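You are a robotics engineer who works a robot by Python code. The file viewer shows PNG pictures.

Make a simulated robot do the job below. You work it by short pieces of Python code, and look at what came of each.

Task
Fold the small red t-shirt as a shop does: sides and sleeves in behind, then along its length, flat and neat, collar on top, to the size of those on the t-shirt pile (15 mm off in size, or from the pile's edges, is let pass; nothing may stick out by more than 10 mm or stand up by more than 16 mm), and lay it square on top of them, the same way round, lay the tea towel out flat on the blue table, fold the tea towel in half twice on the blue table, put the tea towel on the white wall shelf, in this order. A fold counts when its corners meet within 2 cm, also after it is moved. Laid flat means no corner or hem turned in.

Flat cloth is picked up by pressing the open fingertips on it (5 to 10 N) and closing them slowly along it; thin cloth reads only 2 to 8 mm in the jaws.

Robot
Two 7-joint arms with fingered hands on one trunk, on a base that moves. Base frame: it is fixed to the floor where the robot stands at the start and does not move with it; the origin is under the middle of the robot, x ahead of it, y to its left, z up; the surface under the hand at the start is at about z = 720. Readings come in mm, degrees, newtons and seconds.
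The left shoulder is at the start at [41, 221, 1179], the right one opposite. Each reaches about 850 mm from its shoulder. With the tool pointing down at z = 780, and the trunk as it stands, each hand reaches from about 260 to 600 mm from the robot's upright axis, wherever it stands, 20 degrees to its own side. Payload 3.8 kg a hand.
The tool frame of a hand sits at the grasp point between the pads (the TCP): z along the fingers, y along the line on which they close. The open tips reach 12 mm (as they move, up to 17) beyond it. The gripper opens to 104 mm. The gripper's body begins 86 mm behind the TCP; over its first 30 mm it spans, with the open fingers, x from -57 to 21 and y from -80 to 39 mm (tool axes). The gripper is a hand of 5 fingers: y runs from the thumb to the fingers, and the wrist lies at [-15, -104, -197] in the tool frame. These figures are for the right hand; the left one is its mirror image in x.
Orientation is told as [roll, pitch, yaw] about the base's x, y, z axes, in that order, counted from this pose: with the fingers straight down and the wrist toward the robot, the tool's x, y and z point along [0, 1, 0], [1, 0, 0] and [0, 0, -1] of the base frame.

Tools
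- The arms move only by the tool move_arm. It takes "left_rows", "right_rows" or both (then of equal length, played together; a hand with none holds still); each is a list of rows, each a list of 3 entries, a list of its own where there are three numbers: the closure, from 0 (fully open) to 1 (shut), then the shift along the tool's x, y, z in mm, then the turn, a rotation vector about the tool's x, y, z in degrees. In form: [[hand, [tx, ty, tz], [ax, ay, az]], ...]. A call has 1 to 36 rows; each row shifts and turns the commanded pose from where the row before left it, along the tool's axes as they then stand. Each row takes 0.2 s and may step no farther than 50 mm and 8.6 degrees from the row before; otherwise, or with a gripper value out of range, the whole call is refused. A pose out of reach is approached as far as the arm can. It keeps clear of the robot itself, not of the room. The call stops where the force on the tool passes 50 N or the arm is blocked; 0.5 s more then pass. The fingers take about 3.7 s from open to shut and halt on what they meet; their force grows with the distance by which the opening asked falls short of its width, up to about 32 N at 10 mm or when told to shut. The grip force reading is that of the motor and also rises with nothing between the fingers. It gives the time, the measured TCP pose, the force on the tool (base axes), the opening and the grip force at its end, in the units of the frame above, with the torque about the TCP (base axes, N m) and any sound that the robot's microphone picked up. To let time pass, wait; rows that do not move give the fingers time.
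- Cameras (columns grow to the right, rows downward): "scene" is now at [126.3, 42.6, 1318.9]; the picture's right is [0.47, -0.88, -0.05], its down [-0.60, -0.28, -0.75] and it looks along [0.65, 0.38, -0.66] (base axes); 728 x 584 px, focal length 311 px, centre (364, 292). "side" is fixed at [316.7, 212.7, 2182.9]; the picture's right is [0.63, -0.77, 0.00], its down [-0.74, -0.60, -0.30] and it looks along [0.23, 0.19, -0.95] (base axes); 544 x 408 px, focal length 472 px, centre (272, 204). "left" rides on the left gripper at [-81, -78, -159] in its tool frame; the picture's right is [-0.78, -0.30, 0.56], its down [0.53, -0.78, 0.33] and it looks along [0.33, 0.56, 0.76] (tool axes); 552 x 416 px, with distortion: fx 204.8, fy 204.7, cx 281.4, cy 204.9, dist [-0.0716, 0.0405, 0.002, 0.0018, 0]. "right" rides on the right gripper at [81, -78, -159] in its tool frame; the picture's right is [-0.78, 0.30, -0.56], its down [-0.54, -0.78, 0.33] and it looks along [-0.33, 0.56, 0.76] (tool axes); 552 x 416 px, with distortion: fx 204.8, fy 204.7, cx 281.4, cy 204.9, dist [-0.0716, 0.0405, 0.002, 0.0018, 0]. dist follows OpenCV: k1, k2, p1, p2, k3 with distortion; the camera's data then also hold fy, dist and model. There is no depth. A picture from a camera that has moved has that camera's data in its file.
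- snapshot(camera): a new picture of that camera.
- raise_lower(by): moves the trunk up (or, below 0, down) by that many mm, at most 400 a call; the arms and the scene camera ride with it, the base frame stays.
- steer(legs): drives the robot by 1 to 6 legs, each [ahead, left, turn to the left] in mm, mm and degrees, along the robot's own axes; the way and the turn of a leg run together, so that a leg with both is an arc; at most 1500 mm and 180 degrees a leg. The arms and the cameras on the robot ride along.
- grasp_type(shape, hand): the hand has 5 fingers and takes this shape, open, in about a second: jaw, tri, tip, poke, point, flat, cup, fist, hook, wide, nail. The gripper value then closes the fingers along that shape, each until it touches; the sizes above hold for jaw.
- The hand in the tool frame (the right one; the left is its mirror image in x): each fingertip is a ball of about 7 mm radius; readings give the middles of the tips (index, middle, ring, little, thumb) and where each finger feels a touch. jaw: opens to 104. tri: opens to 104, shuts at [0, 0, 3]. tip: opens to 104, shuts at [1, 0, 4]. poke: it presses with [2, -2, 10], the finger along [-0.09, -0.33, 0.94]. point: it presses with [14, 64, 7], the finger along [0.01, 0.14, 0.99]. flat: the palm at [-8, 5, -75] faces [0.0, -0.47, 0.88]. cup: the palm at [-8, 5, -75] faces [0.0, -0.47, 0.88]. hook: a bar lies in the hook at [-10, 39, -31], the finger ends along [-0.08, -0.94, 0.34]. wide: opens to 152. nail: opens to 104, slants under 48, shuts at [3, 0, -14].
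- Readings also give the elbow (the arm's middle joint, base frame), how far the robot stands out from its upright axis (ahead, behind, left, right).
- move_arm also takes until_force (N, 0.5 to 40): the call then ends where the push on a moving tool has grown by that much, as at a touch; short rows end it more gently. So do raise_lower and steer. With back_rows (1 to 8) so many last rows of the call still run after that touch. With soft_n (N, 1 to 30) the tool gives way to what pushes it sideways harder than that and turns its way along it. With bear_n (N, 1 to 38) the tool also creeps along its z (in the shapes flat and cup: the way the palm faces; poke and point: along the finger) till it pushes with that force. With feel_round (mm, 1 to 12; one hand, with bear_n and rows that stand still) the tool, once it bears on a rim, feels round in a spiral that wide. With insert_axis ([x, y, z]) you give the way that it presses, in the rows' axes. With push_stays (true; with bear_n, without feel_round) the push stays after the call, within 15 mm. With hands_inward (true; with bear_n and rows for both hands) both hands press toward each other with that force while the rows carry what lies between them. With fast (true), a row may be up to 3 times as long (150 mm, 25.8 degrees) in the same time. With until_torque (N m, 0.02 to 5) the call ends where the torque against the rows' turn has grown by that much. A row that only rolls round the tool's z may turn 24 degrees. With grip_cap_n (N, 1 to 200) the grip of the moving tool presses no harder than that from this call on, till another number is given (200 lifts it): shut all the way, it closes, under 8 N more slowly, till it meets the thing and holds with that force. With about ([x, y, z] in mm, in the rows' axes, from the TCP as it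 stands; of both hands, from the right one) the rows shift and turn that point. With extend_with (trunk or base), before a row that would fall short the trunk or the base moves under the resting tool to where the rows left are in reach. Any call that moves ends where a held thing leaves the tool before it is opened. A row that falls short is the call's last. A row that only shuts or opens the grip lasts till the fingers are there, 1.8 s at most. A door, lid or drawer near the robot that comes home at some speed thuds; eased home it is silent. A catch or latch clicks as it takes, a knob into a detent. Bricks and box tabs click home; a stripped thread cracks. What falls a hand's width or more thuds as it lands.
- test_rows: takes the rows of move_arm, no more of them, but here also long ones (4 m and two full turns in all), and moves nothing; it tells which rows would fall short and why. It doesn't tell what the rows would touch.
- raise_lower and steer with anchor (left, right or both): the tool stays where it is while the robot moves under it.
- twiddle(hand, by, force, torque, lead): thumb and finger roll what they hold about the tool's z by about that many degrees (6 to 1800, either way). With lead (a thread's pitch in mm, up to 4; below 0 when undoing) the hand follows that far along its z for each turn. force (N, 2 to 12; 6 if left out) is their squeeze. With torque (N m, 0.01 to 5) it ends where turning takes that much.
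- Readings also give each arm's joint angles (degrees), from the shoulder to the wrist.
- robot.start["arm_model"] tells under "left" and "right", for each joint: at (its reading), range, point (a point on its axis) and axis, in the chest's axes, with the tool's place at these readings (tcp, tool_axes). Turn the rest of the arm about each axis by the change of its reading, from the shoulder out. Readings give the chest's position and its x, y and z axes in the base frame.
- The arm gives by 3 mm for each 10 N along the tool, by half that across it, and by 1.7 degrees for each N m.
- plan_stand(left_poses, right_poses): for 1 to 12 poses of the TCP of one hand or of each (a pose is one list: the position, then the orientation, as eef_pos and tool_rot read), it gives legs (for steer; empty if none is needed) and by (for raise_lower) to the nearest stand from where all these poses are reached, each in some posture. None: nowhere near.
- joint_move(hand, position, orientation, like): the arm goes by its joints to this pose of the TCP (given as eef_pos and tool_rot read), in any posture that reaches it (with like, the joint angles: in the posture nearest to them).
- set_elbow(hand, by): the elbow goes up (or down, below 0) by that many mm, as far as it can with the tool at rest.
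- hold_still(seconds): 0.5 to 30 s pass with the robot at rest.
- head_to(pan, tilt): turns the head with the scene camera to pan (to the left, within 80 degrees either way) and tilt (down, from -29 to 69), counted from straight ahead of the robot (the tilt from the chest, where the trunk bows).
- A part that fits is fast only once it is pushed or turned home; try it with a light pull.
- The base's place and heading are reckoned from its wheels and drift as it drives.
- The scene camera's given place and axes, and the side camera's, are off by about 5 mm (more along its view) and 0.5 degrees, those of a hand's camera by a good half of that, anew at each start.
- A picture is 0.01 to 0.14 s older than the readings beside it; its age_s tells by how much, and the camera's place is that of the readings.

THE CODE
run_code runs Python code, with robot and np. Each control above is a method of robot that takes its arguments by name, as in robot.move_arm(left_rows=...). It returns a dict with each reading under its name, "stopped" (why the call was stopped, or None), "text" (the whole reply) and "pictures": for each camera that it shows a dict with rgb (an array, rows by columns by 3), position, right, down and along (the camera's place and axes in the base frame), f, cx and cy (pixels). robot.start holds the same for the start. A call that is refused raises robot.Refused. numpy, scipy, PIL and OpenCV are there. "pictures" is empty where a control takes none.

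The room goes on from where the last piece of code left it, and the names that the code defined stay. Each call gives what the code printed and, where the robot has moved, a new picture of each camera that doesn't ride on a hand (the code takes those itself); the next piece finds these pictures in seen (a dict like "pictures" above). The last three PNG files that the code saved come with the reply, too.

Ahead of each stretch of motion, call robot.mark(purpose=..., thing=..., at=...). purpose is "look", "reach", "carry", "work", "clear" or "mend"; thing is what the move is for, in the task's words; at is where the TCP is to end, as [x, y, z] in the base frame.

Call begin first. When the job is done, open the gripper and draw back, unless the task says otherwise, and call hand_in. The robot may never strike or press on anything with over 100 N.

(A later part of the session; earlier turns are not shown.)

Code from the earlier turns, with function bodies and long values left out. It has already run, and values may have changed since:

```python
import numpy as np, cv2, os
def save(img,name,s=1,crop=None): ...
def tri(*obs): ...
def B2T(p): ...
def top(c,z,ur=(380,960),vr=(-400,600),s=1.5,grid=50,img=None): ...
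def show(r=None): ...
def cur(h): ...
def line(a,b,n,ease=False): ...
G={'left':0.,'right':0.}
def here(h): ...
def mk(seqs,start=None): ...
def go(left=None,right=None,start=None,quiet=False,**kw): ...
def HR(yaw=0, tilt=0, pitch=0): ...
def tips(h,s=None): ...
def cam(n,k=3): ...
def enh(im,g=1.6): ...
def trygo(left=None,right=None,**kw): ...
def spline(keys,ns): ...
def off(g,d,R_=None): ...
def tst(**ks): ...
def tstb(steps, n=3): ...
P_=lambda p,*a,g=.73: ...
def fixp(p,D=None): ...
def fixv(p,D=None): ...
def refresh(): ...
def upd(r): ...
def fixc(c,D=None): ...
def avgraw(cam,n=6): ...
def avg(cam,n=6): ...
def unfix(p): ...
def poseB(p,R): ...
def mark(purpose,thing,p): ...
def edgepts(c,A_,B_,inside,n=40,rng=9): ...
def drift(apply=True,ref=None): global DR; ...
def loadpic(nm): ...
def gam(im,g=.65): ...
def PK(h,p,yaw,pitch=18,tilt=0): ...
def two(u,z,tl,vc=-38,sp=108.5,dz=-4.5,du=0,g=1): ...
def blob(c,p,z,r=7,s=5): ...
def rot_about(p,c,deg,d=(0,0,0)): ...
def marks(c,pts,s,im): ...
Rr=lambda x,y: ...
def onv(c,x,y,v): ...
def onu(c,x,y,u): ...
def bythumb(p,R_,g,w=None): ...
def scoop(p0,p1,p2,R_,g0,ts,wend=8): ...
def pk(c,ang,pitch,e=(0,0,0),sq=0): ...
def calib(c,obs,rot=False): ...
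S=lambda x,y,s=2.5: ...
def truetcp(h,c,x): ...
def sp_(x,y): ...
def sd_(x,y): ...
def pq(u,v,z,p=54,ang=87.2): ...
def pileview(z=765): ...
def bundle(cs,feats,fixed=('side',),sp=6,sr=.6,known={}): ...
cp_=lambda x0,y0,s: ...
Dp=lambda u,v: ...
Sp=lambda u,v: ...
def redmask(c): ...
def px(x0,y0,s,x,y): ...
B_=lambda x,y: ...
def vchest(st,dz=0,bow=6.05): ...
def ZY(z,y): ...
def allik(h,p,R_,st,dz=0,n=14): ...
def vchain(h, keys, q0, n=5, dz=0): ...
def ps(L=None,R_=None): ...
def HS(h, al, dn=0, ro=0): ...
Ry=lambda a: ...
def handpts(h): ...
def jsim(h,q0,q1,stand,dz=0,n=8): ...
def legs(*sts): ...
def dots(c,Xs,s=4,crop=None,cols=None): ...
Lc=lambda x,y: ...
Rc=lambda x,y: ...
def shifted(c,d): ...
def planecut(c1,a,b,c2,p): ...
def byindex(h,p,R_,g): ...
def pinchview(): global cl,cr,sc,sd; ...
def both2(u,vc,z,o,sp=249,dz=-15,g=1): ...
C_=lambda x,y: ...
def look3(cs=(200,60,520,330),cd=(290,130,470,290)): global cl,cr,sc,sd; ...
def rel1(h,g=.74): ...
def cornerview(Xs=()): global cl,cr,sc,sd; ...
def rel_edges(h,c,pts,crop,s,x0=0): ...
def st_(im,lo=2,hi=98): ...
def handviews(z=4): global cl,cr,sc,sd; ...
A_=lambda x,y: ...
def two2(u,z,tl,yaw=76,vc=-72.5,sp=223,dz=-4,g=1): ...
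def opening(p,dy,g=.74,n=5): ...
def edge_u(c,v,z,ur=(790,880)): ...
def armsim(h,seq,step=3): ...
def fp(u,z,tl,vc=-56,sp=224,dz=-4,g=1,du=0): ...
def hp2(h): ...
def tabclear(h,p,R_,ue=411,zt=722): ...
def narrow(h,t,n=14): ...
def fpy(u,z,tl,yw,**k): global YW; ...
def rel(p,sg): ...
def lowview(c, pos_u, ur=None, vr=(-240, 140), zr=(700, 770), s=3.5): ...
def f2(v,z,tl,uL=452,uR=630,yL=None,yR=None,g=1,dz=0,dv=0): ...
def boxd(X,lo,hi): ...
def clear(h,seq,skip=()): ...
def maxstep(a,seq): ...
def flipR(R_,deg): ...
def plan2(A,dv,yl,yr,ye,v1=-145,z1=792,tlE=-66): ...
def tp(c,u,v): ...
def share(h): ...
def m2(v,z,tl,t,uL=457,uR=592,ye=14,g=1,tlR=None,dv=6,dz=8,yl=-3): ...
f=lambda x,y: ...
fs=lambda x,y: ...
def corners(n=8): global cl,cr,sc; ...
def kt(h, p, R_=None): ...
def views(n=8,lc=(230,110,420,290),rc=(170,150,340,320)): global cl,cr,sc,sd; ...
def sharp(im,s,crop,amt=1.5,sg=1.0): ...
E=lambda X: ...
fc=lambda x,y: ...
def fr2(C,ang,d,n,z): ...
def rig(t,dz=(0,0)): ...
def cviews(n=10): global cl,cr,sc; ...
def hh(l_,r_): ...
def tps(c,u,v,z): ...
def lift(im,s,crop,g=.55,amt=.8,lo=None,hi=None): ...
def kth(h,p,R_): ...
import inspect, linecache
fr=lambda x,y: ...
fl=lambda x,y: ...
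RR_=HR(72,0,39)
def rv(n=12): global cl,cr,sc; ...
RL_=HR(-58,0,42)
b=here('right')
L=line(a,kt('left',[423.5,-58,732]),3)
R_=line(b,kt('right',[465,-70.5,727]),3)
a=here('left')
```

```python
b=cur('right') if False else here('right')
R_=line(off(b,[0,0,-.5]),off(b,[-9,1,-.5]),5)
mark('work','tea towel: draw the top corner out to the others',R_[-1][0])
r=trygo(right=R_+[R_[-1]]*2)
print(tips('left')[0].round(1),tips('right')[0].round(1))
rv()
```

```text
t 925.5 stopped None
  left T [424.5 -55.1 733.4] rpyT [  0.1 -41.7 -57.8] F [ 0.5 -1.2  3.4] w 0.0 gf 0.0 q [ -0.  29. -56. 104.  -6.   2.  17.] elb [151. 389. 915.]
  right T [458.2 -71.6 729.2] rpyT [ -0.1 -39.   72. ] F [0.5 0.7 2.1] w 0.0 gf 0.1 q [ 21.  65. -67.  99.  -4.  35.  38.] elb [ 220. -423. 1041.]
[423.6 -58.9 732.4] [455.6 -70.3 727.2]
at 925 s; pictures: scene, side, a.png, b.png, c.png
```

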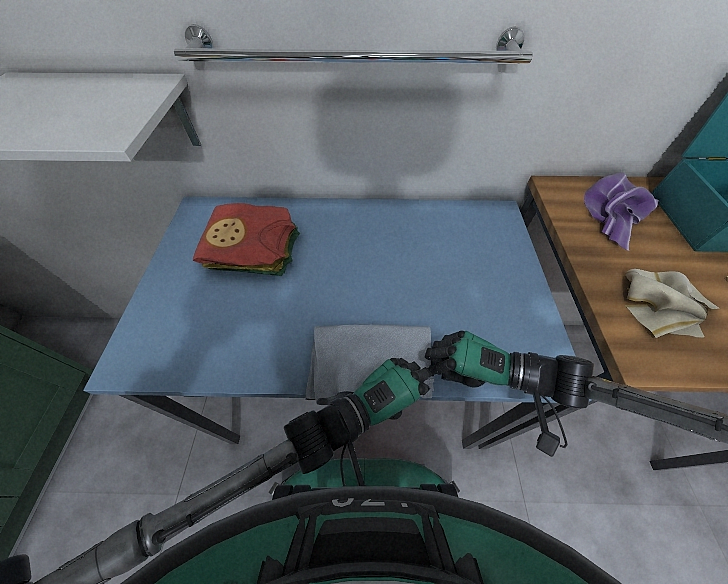

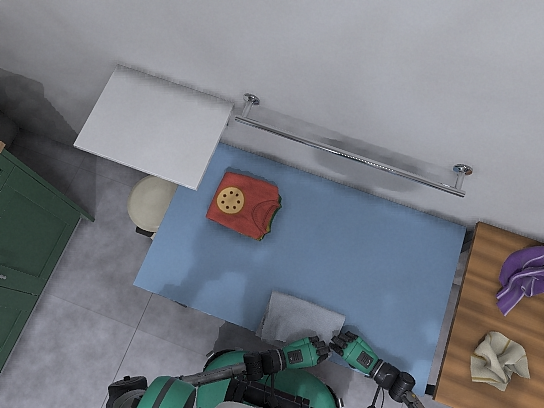

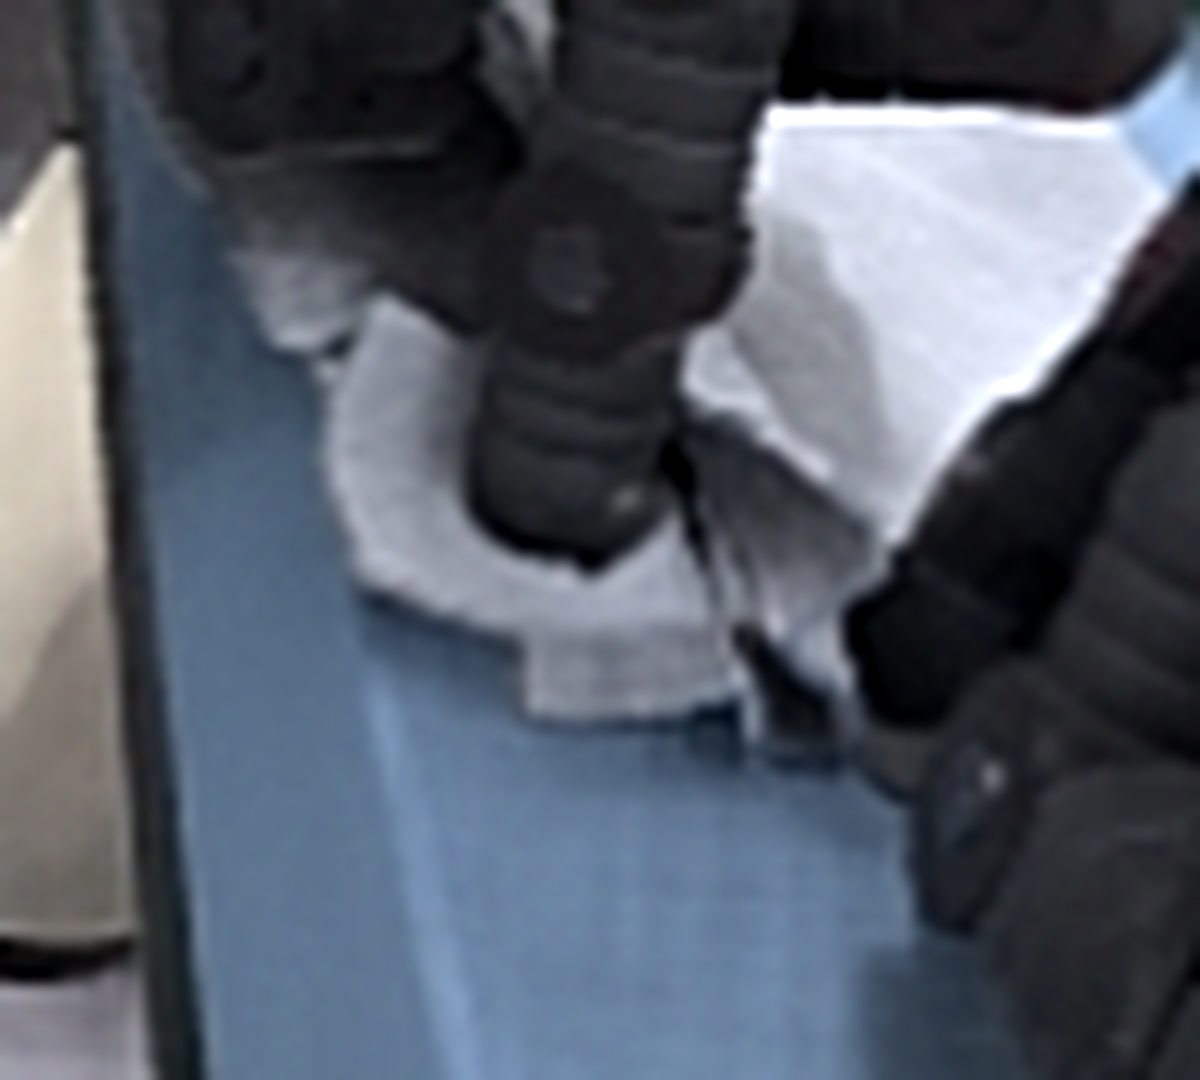

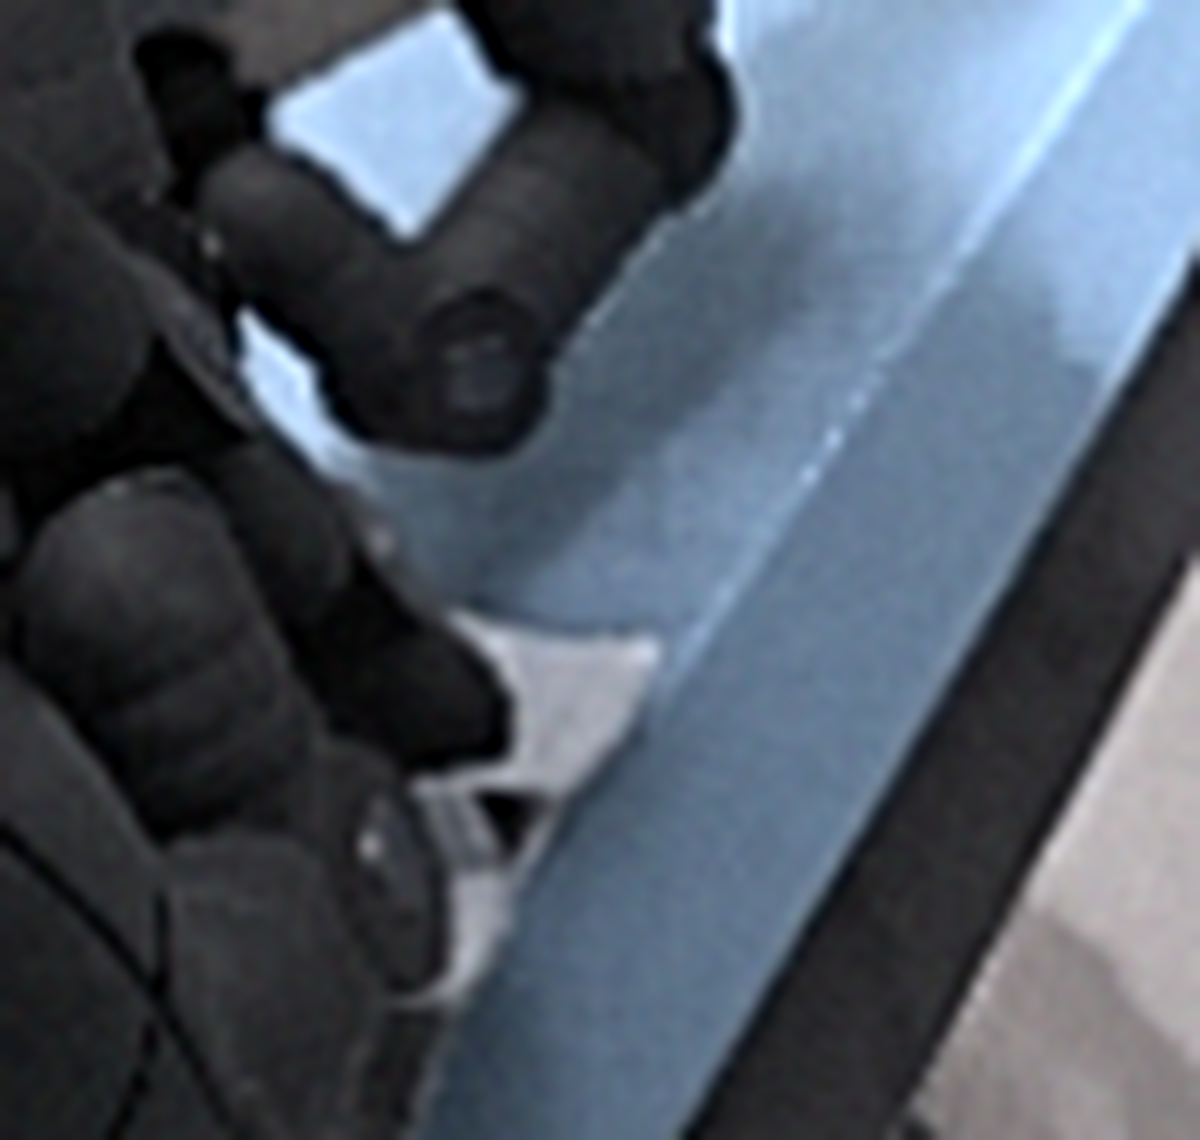

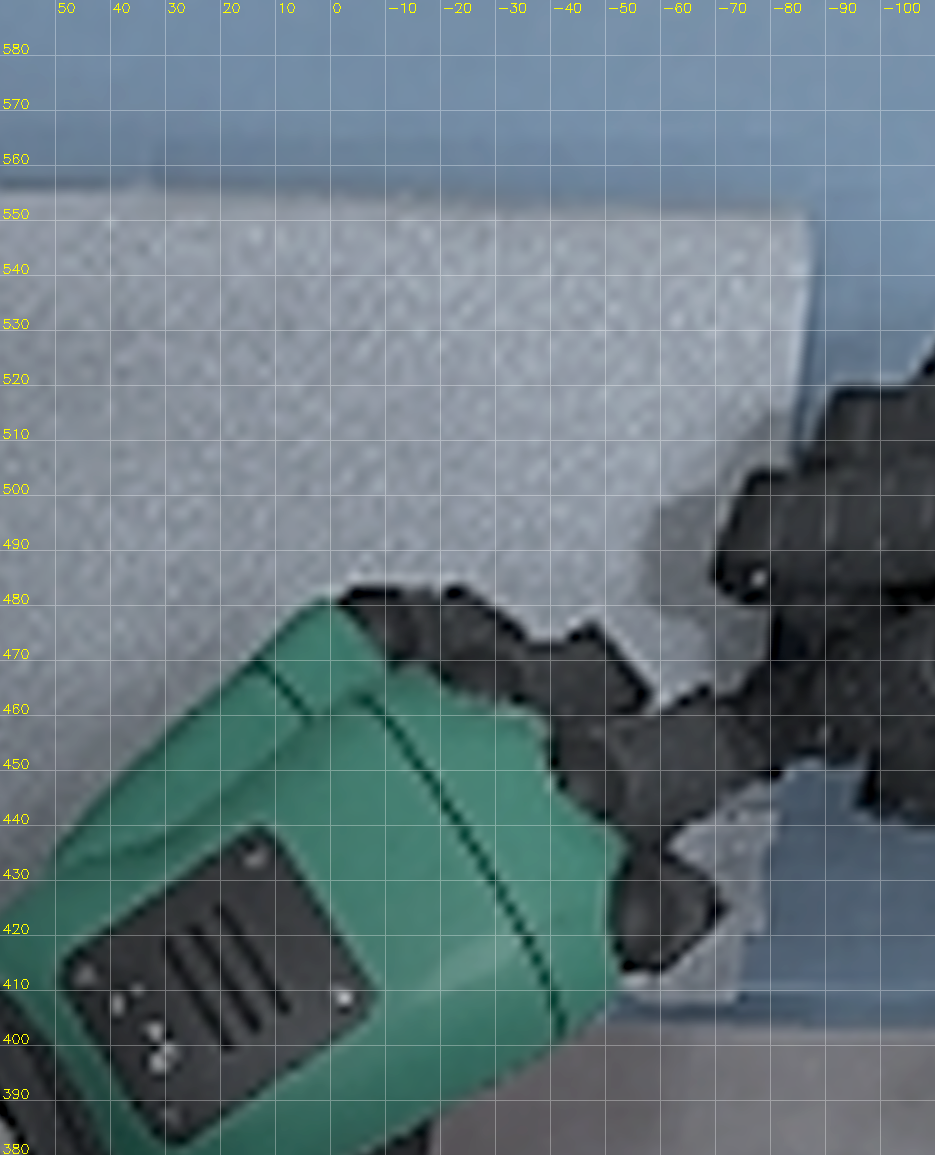

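```python
cr=avg('right',30)
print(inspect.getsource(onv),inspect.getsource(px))
save(lift(cr['rgb'],22,(228,212,278,262),.9,.7),'a.png')
for n,p in [('L4tip',(878,552)),('hump',(742,630)),('L2c',(530,715)),('L2b',(735,700)),('hb',(830,730))]:
    print(n,np.round(onv(cr,*px(195,190,12,*p),-79),1))
b=here('right')
for yw,p in ((0,10),(10,15),(20,20),(30,15),(20,35)):
    print(yw,p,tst(right=[off(b,[0,-10,50]),P_([450,-76,780],yw,0,p),P_([450,-72,735],yw,0,p),P_([425,-70,738],yw,0,p+20)])[:250])
```

```text
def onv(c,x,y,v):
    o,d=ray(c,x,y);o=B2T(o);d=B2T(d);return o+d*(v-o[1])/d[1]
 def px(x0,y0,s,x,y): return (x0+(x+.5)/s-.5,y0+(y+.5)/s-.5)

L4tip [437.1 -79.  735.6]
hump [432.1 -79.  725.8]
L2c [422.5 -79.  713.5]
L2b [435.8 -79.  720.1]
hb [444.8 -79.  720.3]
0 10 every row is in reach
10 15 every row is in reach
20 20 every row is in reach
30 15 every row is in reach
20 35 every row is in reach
at 925 s; pictures: scene, side, a.png
```

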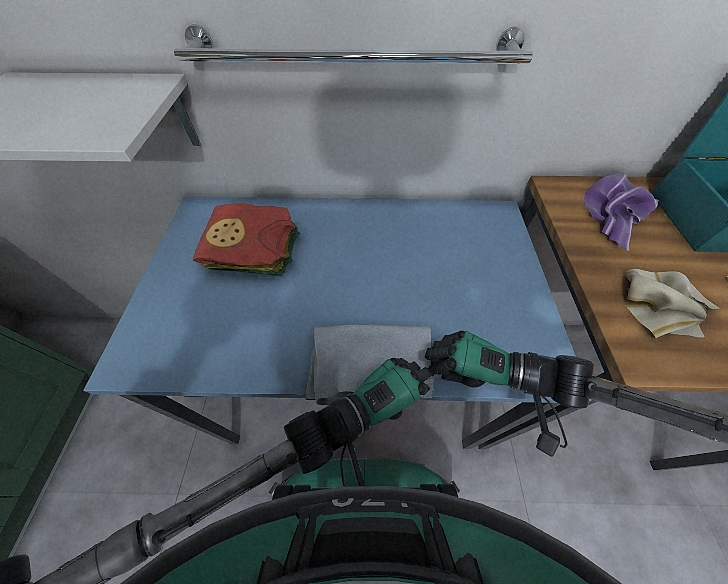

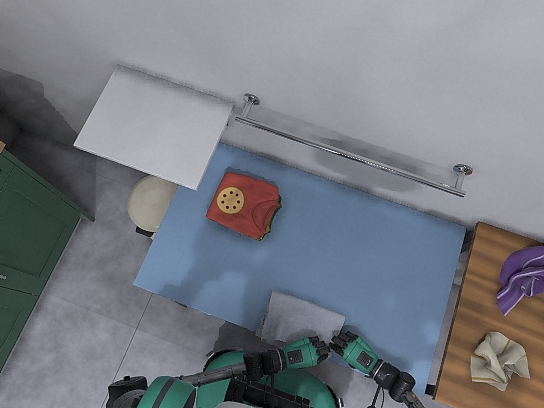

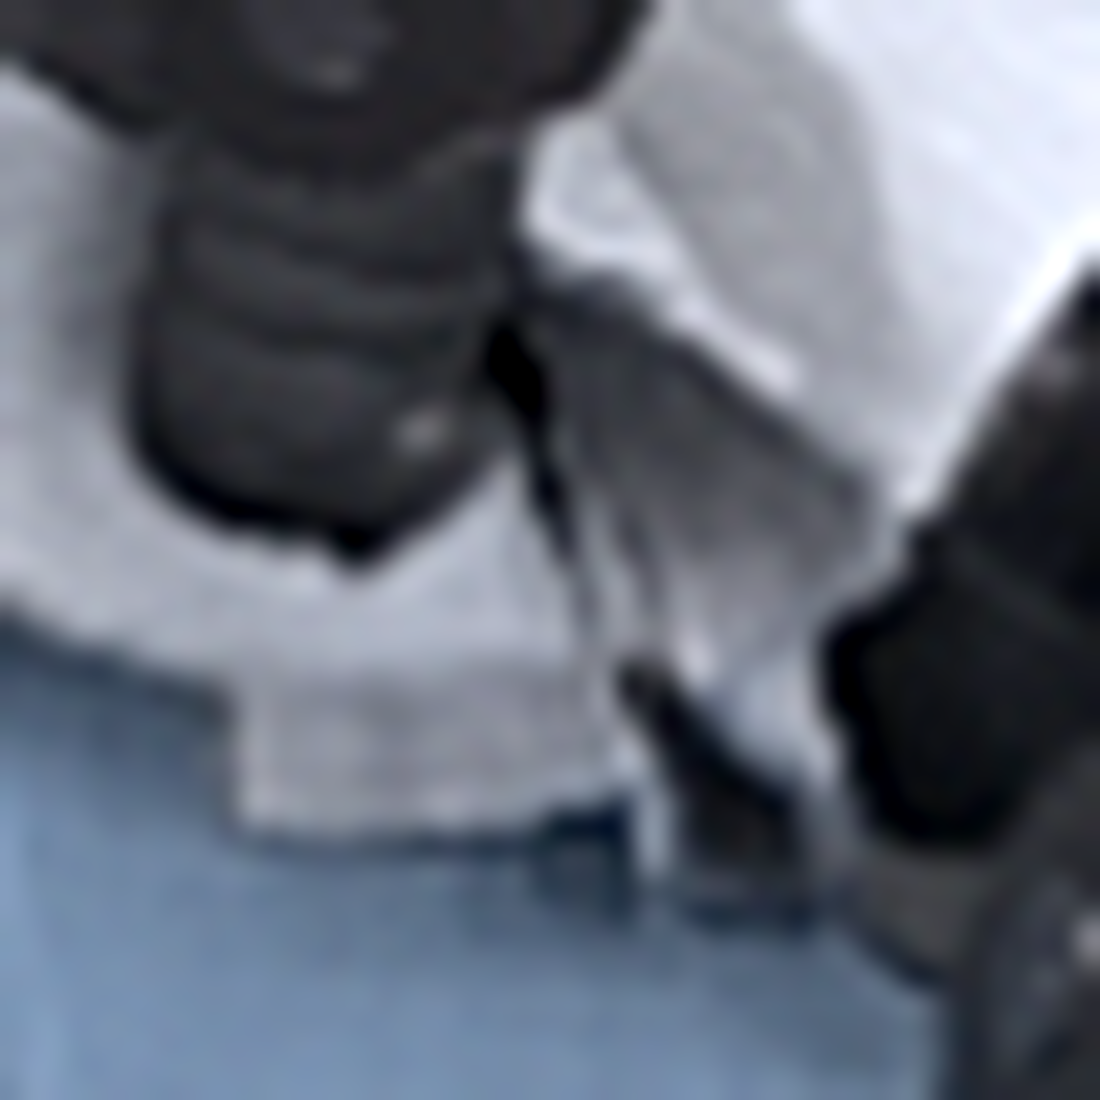

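```python
b=here('right')
R_=line(off(b,[0,0,-1]),off(b,[11,0,-1]),5)
mark('mend','tea towel: hump in the lower layers',R_[-1][0])
r=trygo(right=R_+[R_[-1]])
print(tips('left')[0].round(1),tips('right')[0].round(1))
rv()
```

```text
t 927.2 stopped None
  left T [424.8 -55.6 733. ] rpyT [  0.1 -41.8 -57.8] F [ 1.8 -1.   4.2] w 0.0 gf 0.0 q [ -0.  28. -56. 104.  -6.   2.  17.] elb [151. 388. 915.]
  right T [469.3 -71.9 728.4] rpyT [ -0.1 -39.   72. ] F [-0.8  0.1  1.7] w 0.0 gf 0.0 q [ 22.  63. -68.  97.  -5.  36.  40.] elb [ 227. -420. 1038.]
[423.9 -59.4 730.6] [468.  -68.4 725.8]
at 927 s; pictures: scene, side, a.png, b.png, c.png
```

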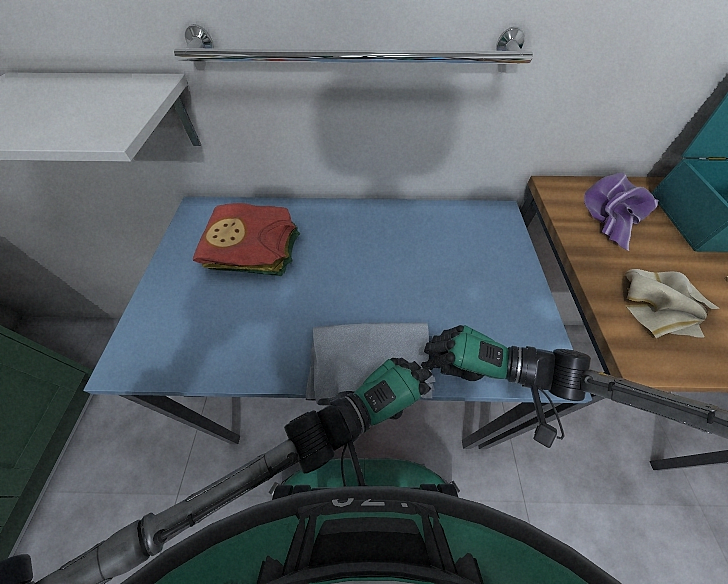

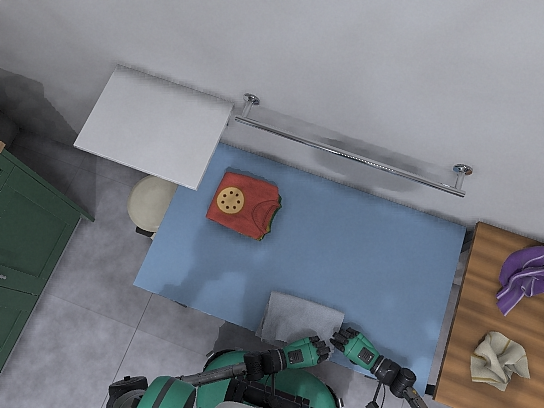

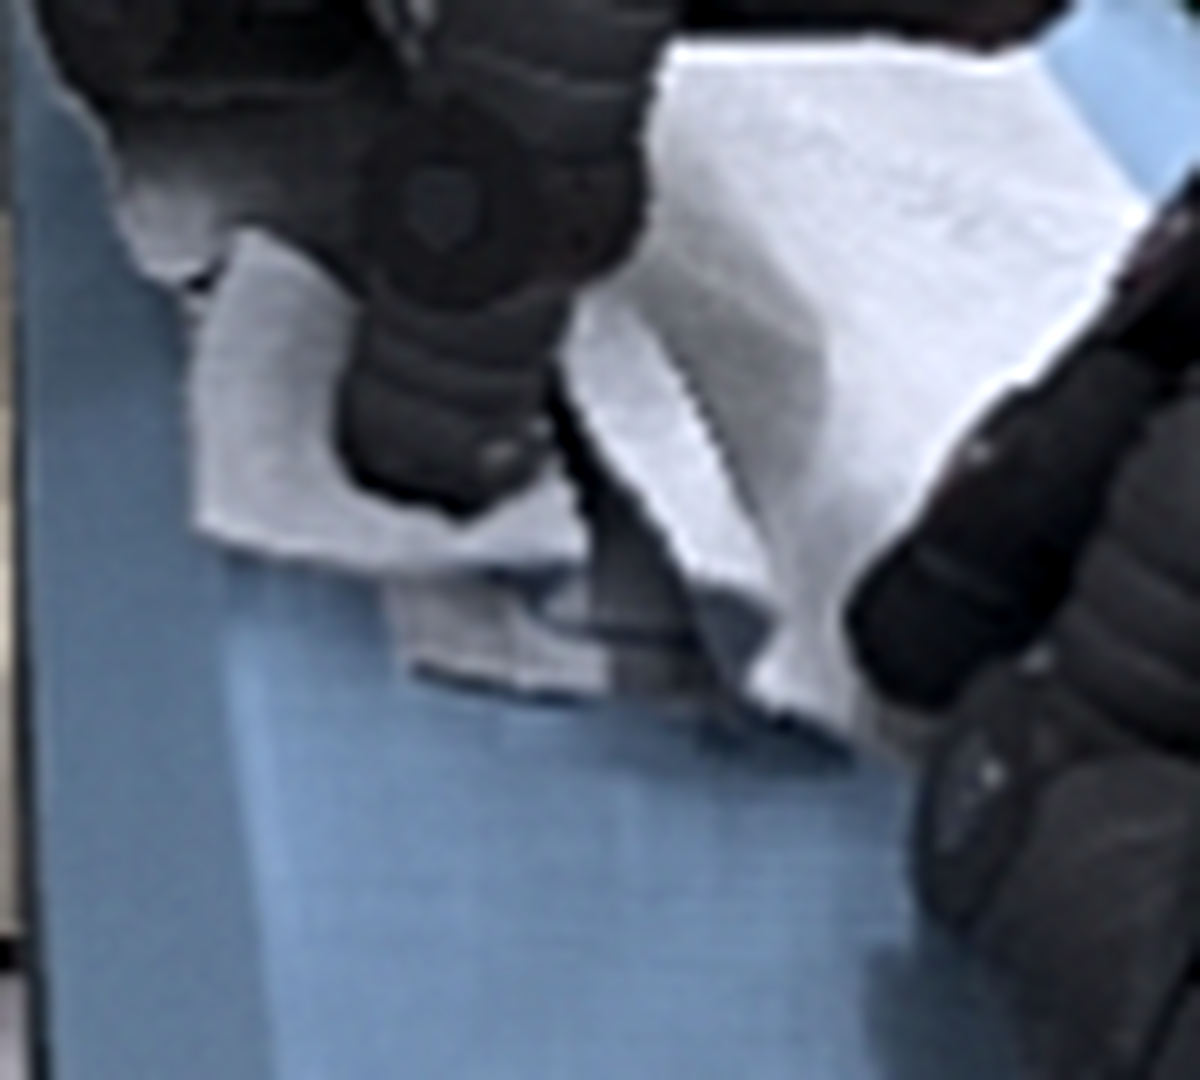

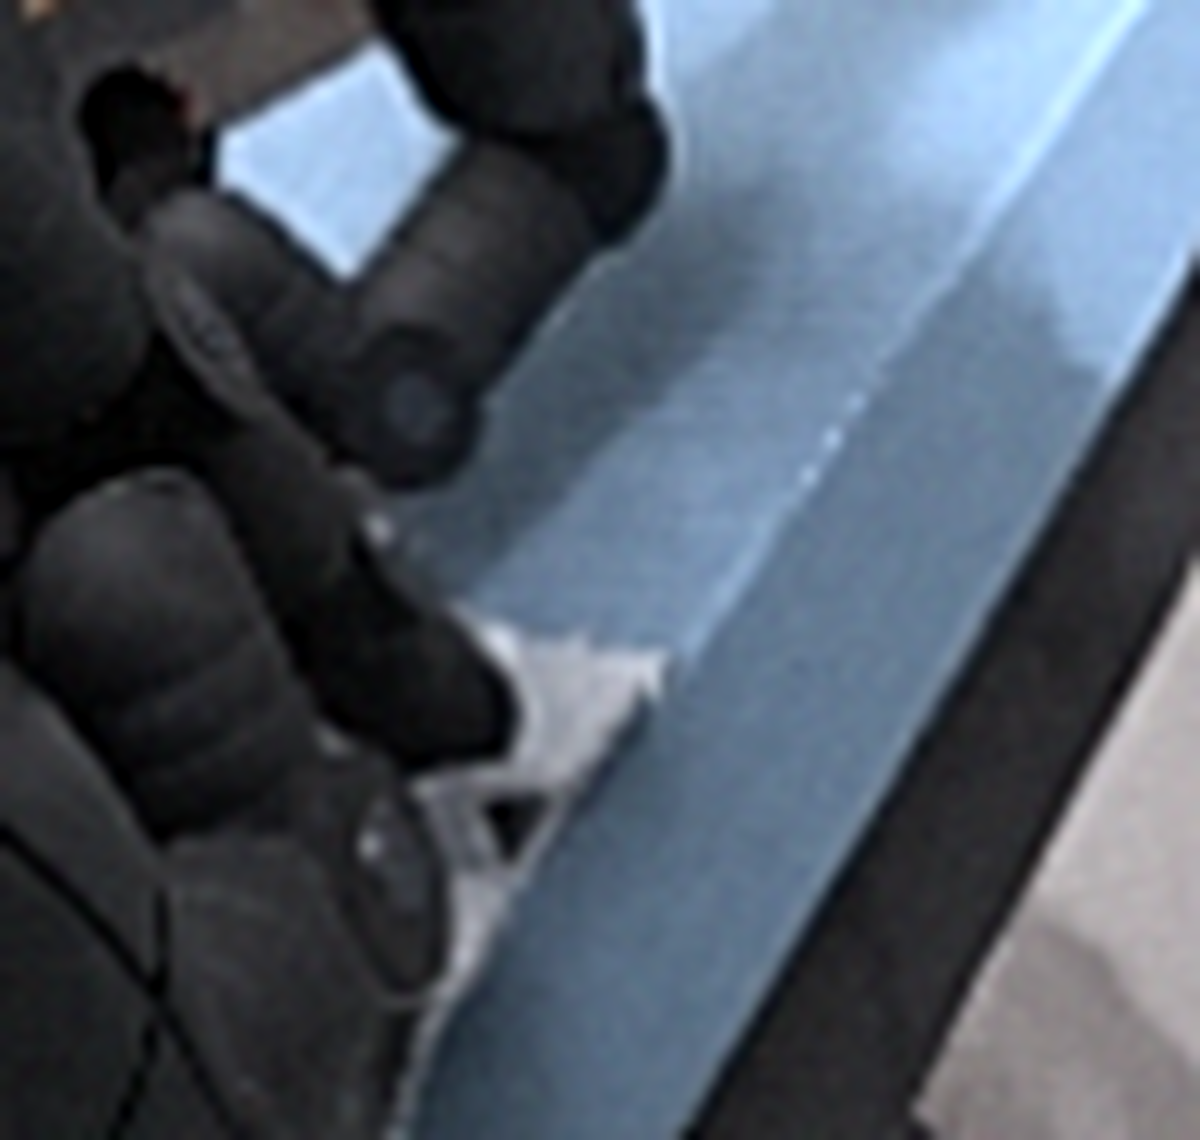

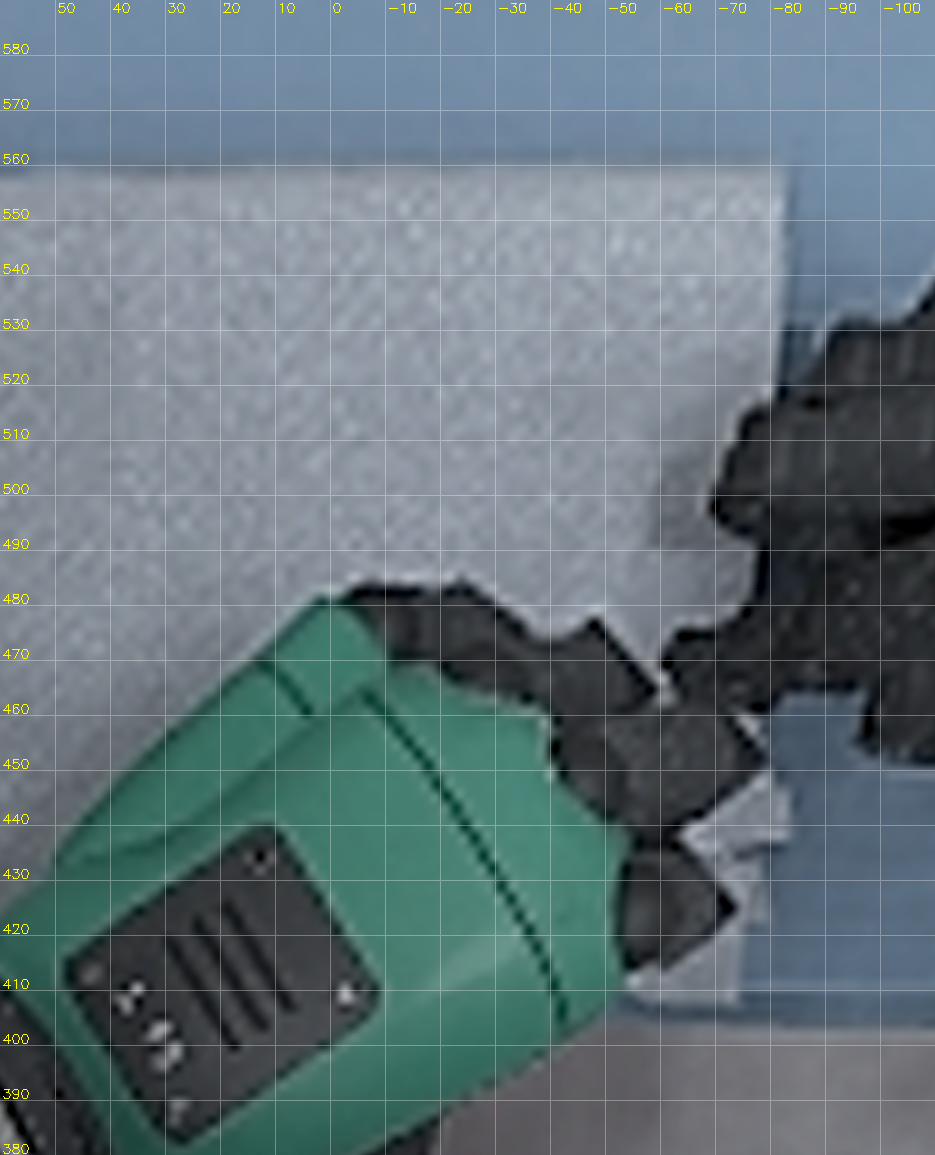

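```python
a=here('left');b=here('right');RL_=HR(-60,0,42);RR_=HR(25,0,25)
L=spline([a,off(a,[-1,0,16]),kt('left',[418,-36,752],RL_),kt('left',[419,-18,742],RL_),kt('left',[420,-17,730.5],RL_)],[3,3,3,3])
R_=spline([b,off(b,[2,-3,20]),P_([455,-92,775],50,0,32,g=0),P_([446,-82,778],25,0,25,g=0)],[3,4,5])
print(maxstep(a,L),maxstep(b,R_),clear('right',R_))
mark('reach','tea towel: top corner that lies short',R_[-1][0])
r=trygo(L,R_)
if r:
    a=here('left');go([a]*3,bear_n=4,push_stays=True,quiet=True)
    upd(robot.grasp_type(shape='tri',hand='right'));G['right']=0.
    show();print(tips('left')[0].round(1));b=here('right');print(((tips('right')-b[0])@b[1]).round(0))
cr=avg('right',16);cl=avg('left',16);sc=cam('scene',10)
save(lift(cr['rgb'],7,(200,150,360,300),1.,.7),'a.png');save(lift(cl['rgb'],12,(250,170,350,265),1.,.7),'b.png')
save(enh(top(sc,726,(380,590),(-110,60),5.5,10),1.2),'c.png')
```

```text
(np.float64(10.2), np.float64(0.8)) (np.float64(11.3), np.float64(5.8)) {'wood': (29, 1, 11), 'table': (-3, 0, 1)}
t 930.1 stopped None
  left T [420.6 -13.6 733. ] rpyT [ -0.1 -42.3 -60. ] F [ 0.2 -1.1  4. ] w 0.0 gf 0.1 q [  1.  37. -57. 106.  -4.   8.  19.] elb [159. 428. 936.]
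  right T [445.7 -82.  777.1] rpyT [  0.1 -24.9  24.8] F [-0.7  0.2  0.7] w 0.0 gf 0.0 q [-42.  24.  -7. 134.  18. -21.  -8.] elb [ -10. -286.  981.]
t 931.9 stopped None
  left T [421.2 -14.4 733.1] rpyT [ -0.1 -42.4 -60. ] F [ 1.  -1.2  5.4] w 0.0 gf 0.1 q [  1.  37. -57. 106.  -4.   8.  19.] elb [159. 428. 936.]
  right T [446.2 -81.8 777.2] rpyT [  0.2 -25.   24.9] F [-0.5  0.3  0.8] w 92.8 gf 0.1 q [-42.  24.  -7. 134.  18. -21.  -8.] elb [  -9. -287.  981.]
[421.  -17.7 732. ]
[[  9.  57.   4.]
 [ -9.  52.   4.]
 [-25.  -7. -56.]
 [-36.  -9. -62.]
 [ -0. -57.   2.]]
at 936 s; pictures: scene, side, a.png, b.png, c.png
```

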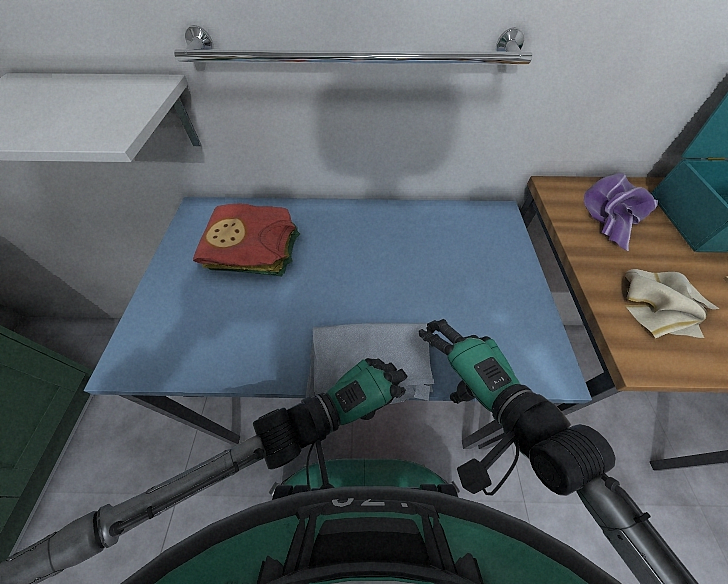

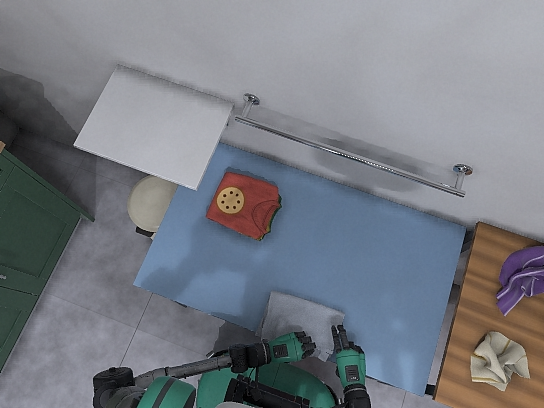

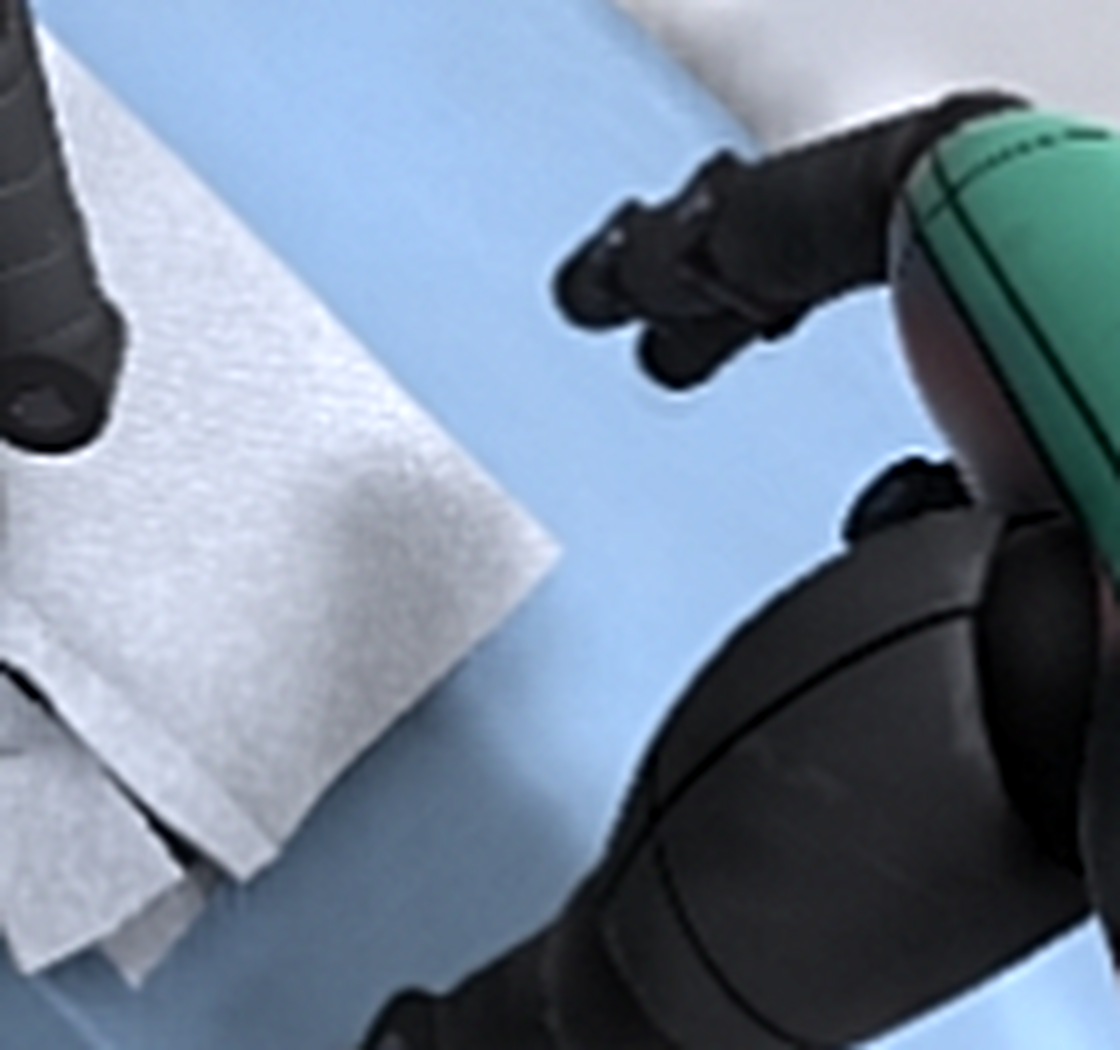

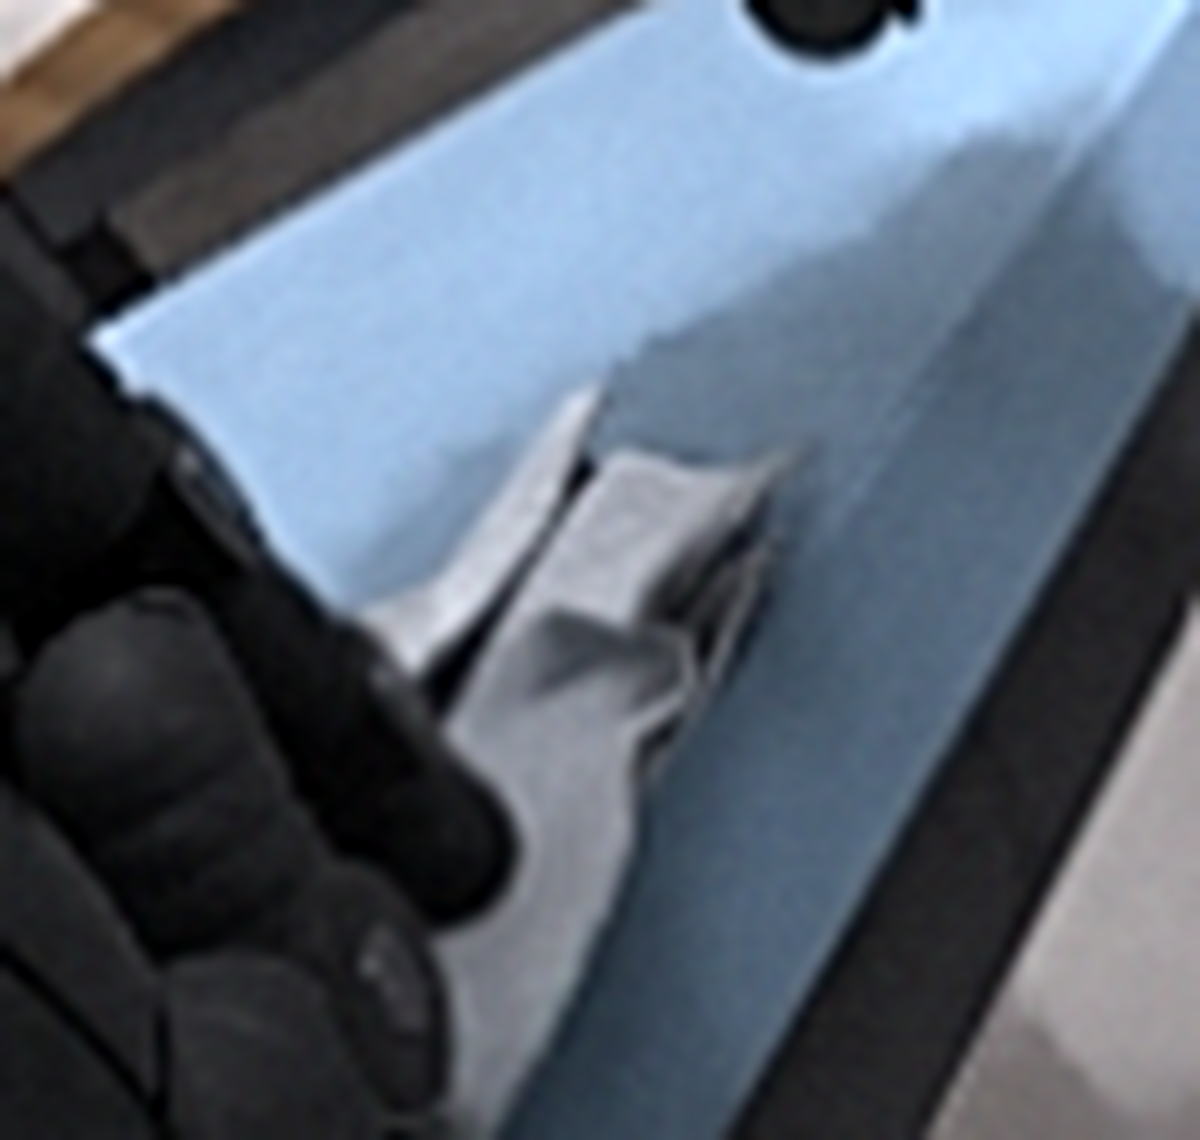

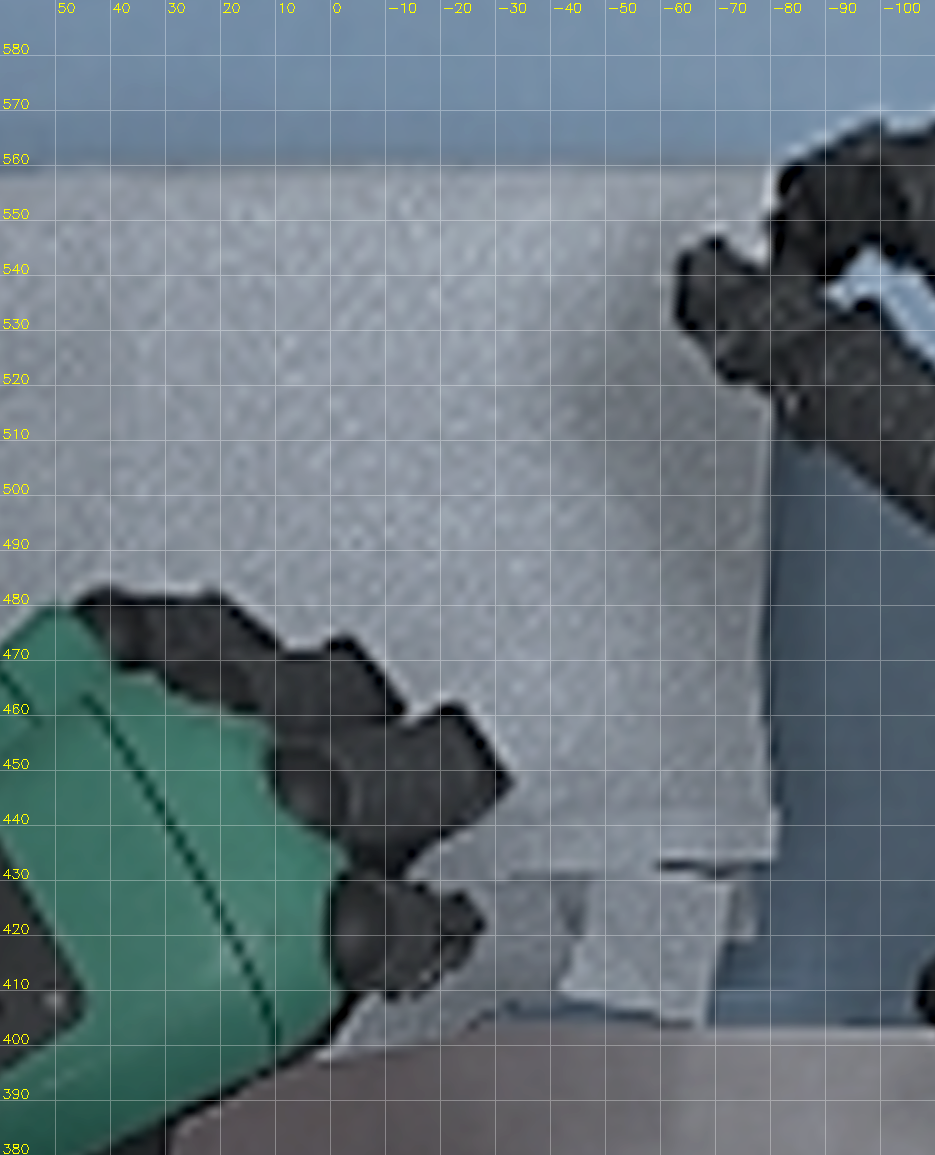

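```python
fr=lambda x,y:(cr,*px(200,150,7,x,y));fl=lambda x,y:(cl,*px(250,170,12,x,y))
for n,l_,r_ in [('L4c',(600,382),(245,882)),('L3c',(790,450),(25,975)),('L3top',(612,452),(185,872))]:
    X,e=tri(fl(*l_),fr(*r_));print(n,B2T(X).round(1),e)
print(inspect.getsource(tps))
for n,(u,v),r_ in [('L4c',(433,-81),(245,882)),('L3c',(403,-68),(25,975)),('L2',(418.5,-77),(137,988)),('far',(560,-82),(563,548)),('L3top',(431,-73),(185,872))]:
    X,e=tri(tps(sc,u,v,726),fr(*r_));print(n,'sc+r',B2T(X).round(1),e)
for n,(u,v),l_ in [('L4c',(433,-81),(600,382)),('L3c',(403,-68),(790,450)),('L3top',(431,-73),(612,452))]:
    X,e=tri(tps(sc,u,v,726),fl(*l_));print(n,'sc+l',B2T(X).round(1),e)
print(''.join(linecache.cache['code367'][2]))
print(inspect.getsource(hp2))
```

```text
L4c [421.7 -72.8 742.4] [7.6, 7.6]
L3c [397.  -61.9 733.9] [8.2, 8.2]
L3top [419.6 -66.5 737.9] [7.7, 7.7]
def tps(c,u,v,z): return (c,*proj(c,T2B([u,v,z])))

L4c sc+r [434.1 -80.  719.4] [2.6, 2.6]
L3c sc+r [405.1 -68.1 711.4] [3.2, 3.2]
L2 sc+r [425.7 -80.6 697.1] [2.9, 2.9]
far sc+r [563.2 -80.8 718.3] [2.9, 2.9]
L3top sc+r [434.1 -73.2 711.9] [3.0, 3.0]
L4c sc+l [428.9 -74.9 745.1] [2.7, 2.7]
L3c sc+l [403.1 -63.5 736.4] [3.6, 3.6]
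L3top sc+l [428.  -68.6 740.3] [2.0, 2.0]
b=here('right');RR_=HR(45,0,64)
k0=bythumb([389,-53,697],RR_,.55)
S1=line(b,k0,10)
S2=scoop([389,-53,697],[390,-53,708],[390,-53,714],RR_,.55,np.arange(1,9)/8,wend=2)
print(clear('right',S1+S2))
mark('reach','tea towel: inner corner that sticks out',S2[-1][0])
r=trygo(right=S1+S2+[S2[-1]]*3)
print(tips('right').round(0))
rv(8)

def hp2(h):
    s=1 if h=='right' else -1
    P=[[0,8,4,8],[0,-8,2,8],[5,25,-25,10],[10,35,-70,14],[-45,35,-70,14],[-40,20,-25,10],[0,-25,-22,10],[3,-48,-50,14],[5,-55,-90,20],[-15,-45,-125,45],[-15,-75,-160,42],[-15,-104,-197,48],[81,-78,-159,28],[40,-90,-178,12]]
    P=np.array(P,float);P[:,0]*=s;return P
at 936 s; pictures: none, as the robot has not moved
```

```python
b=here('right');RR_=HR(22,0,30)
k1=bythumb([412,-76,752],RR_,.55);k2=bythumb([417,-69,735],RR_,.72)
S=spline([b,k1,k2],[10,5])
print([round(s[2],2) for s in S],maxstep(b,S))
mark('reach','tea towel: top corner that lies short',k2[0])
r=trygo(right=S);print(tips('right').round(1)[[0,1,4]])
def rv(n=12):
    global cl,cr,sc
    cr=avg('right',n);cl=avg('left',n);sc=cam('scene',n)
    save(lift(cr['rgb'],11,(215,190,325,290),1.,.7),'a.png');save(lift(cl['rgb'],12,(250,170,350,265),1.,.7),'b.png')
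    save(enh(top(sc,726,(380,590),(-110,60),5.5,10),1.2),'c.png')
rv()
```

```text
[np.float64(0.06), np.float64(0.11), np.float64(0.16), np.float64(0.22), np.float64(0.28), np.float64(0.33), np.float64(0.38), np.float64(0.44), np.float64(0.5), np.float64(0.55), np.float64(0.58), np.float64(0.62), np.float64(0.65), np.float64(0.69), np.float64(0.72)] (np.float64(5.8), np.float64(0.6))
t 939.5 stopped None
  left T [421.3 -13.7 732. ] rpyT [ -0.1 -42.3 -60. ] F [ 0.8 -1.2  4.7] w 0.0 gf 0.2 q [  1.  37. -57. 106.  -4.   8.  19.] elb [159. 428. 936.]
  right T [433.2 -62.1 747.7] rpyT [  0.2 -30.   21.8] F [-0.6  0.1  0.6] w 28.1 gf 0.0 q [-44.  17. -12. 127.  13.  -8. -11.] elb [ -26. -254.  981.]
[[448.8 -46.8 754.4]
 [455.3 -63.1 753.5]
 [417.4 -69.1 735.9]]
at 940 s; pictures: scene, side, a.png, b.png, c.png
```

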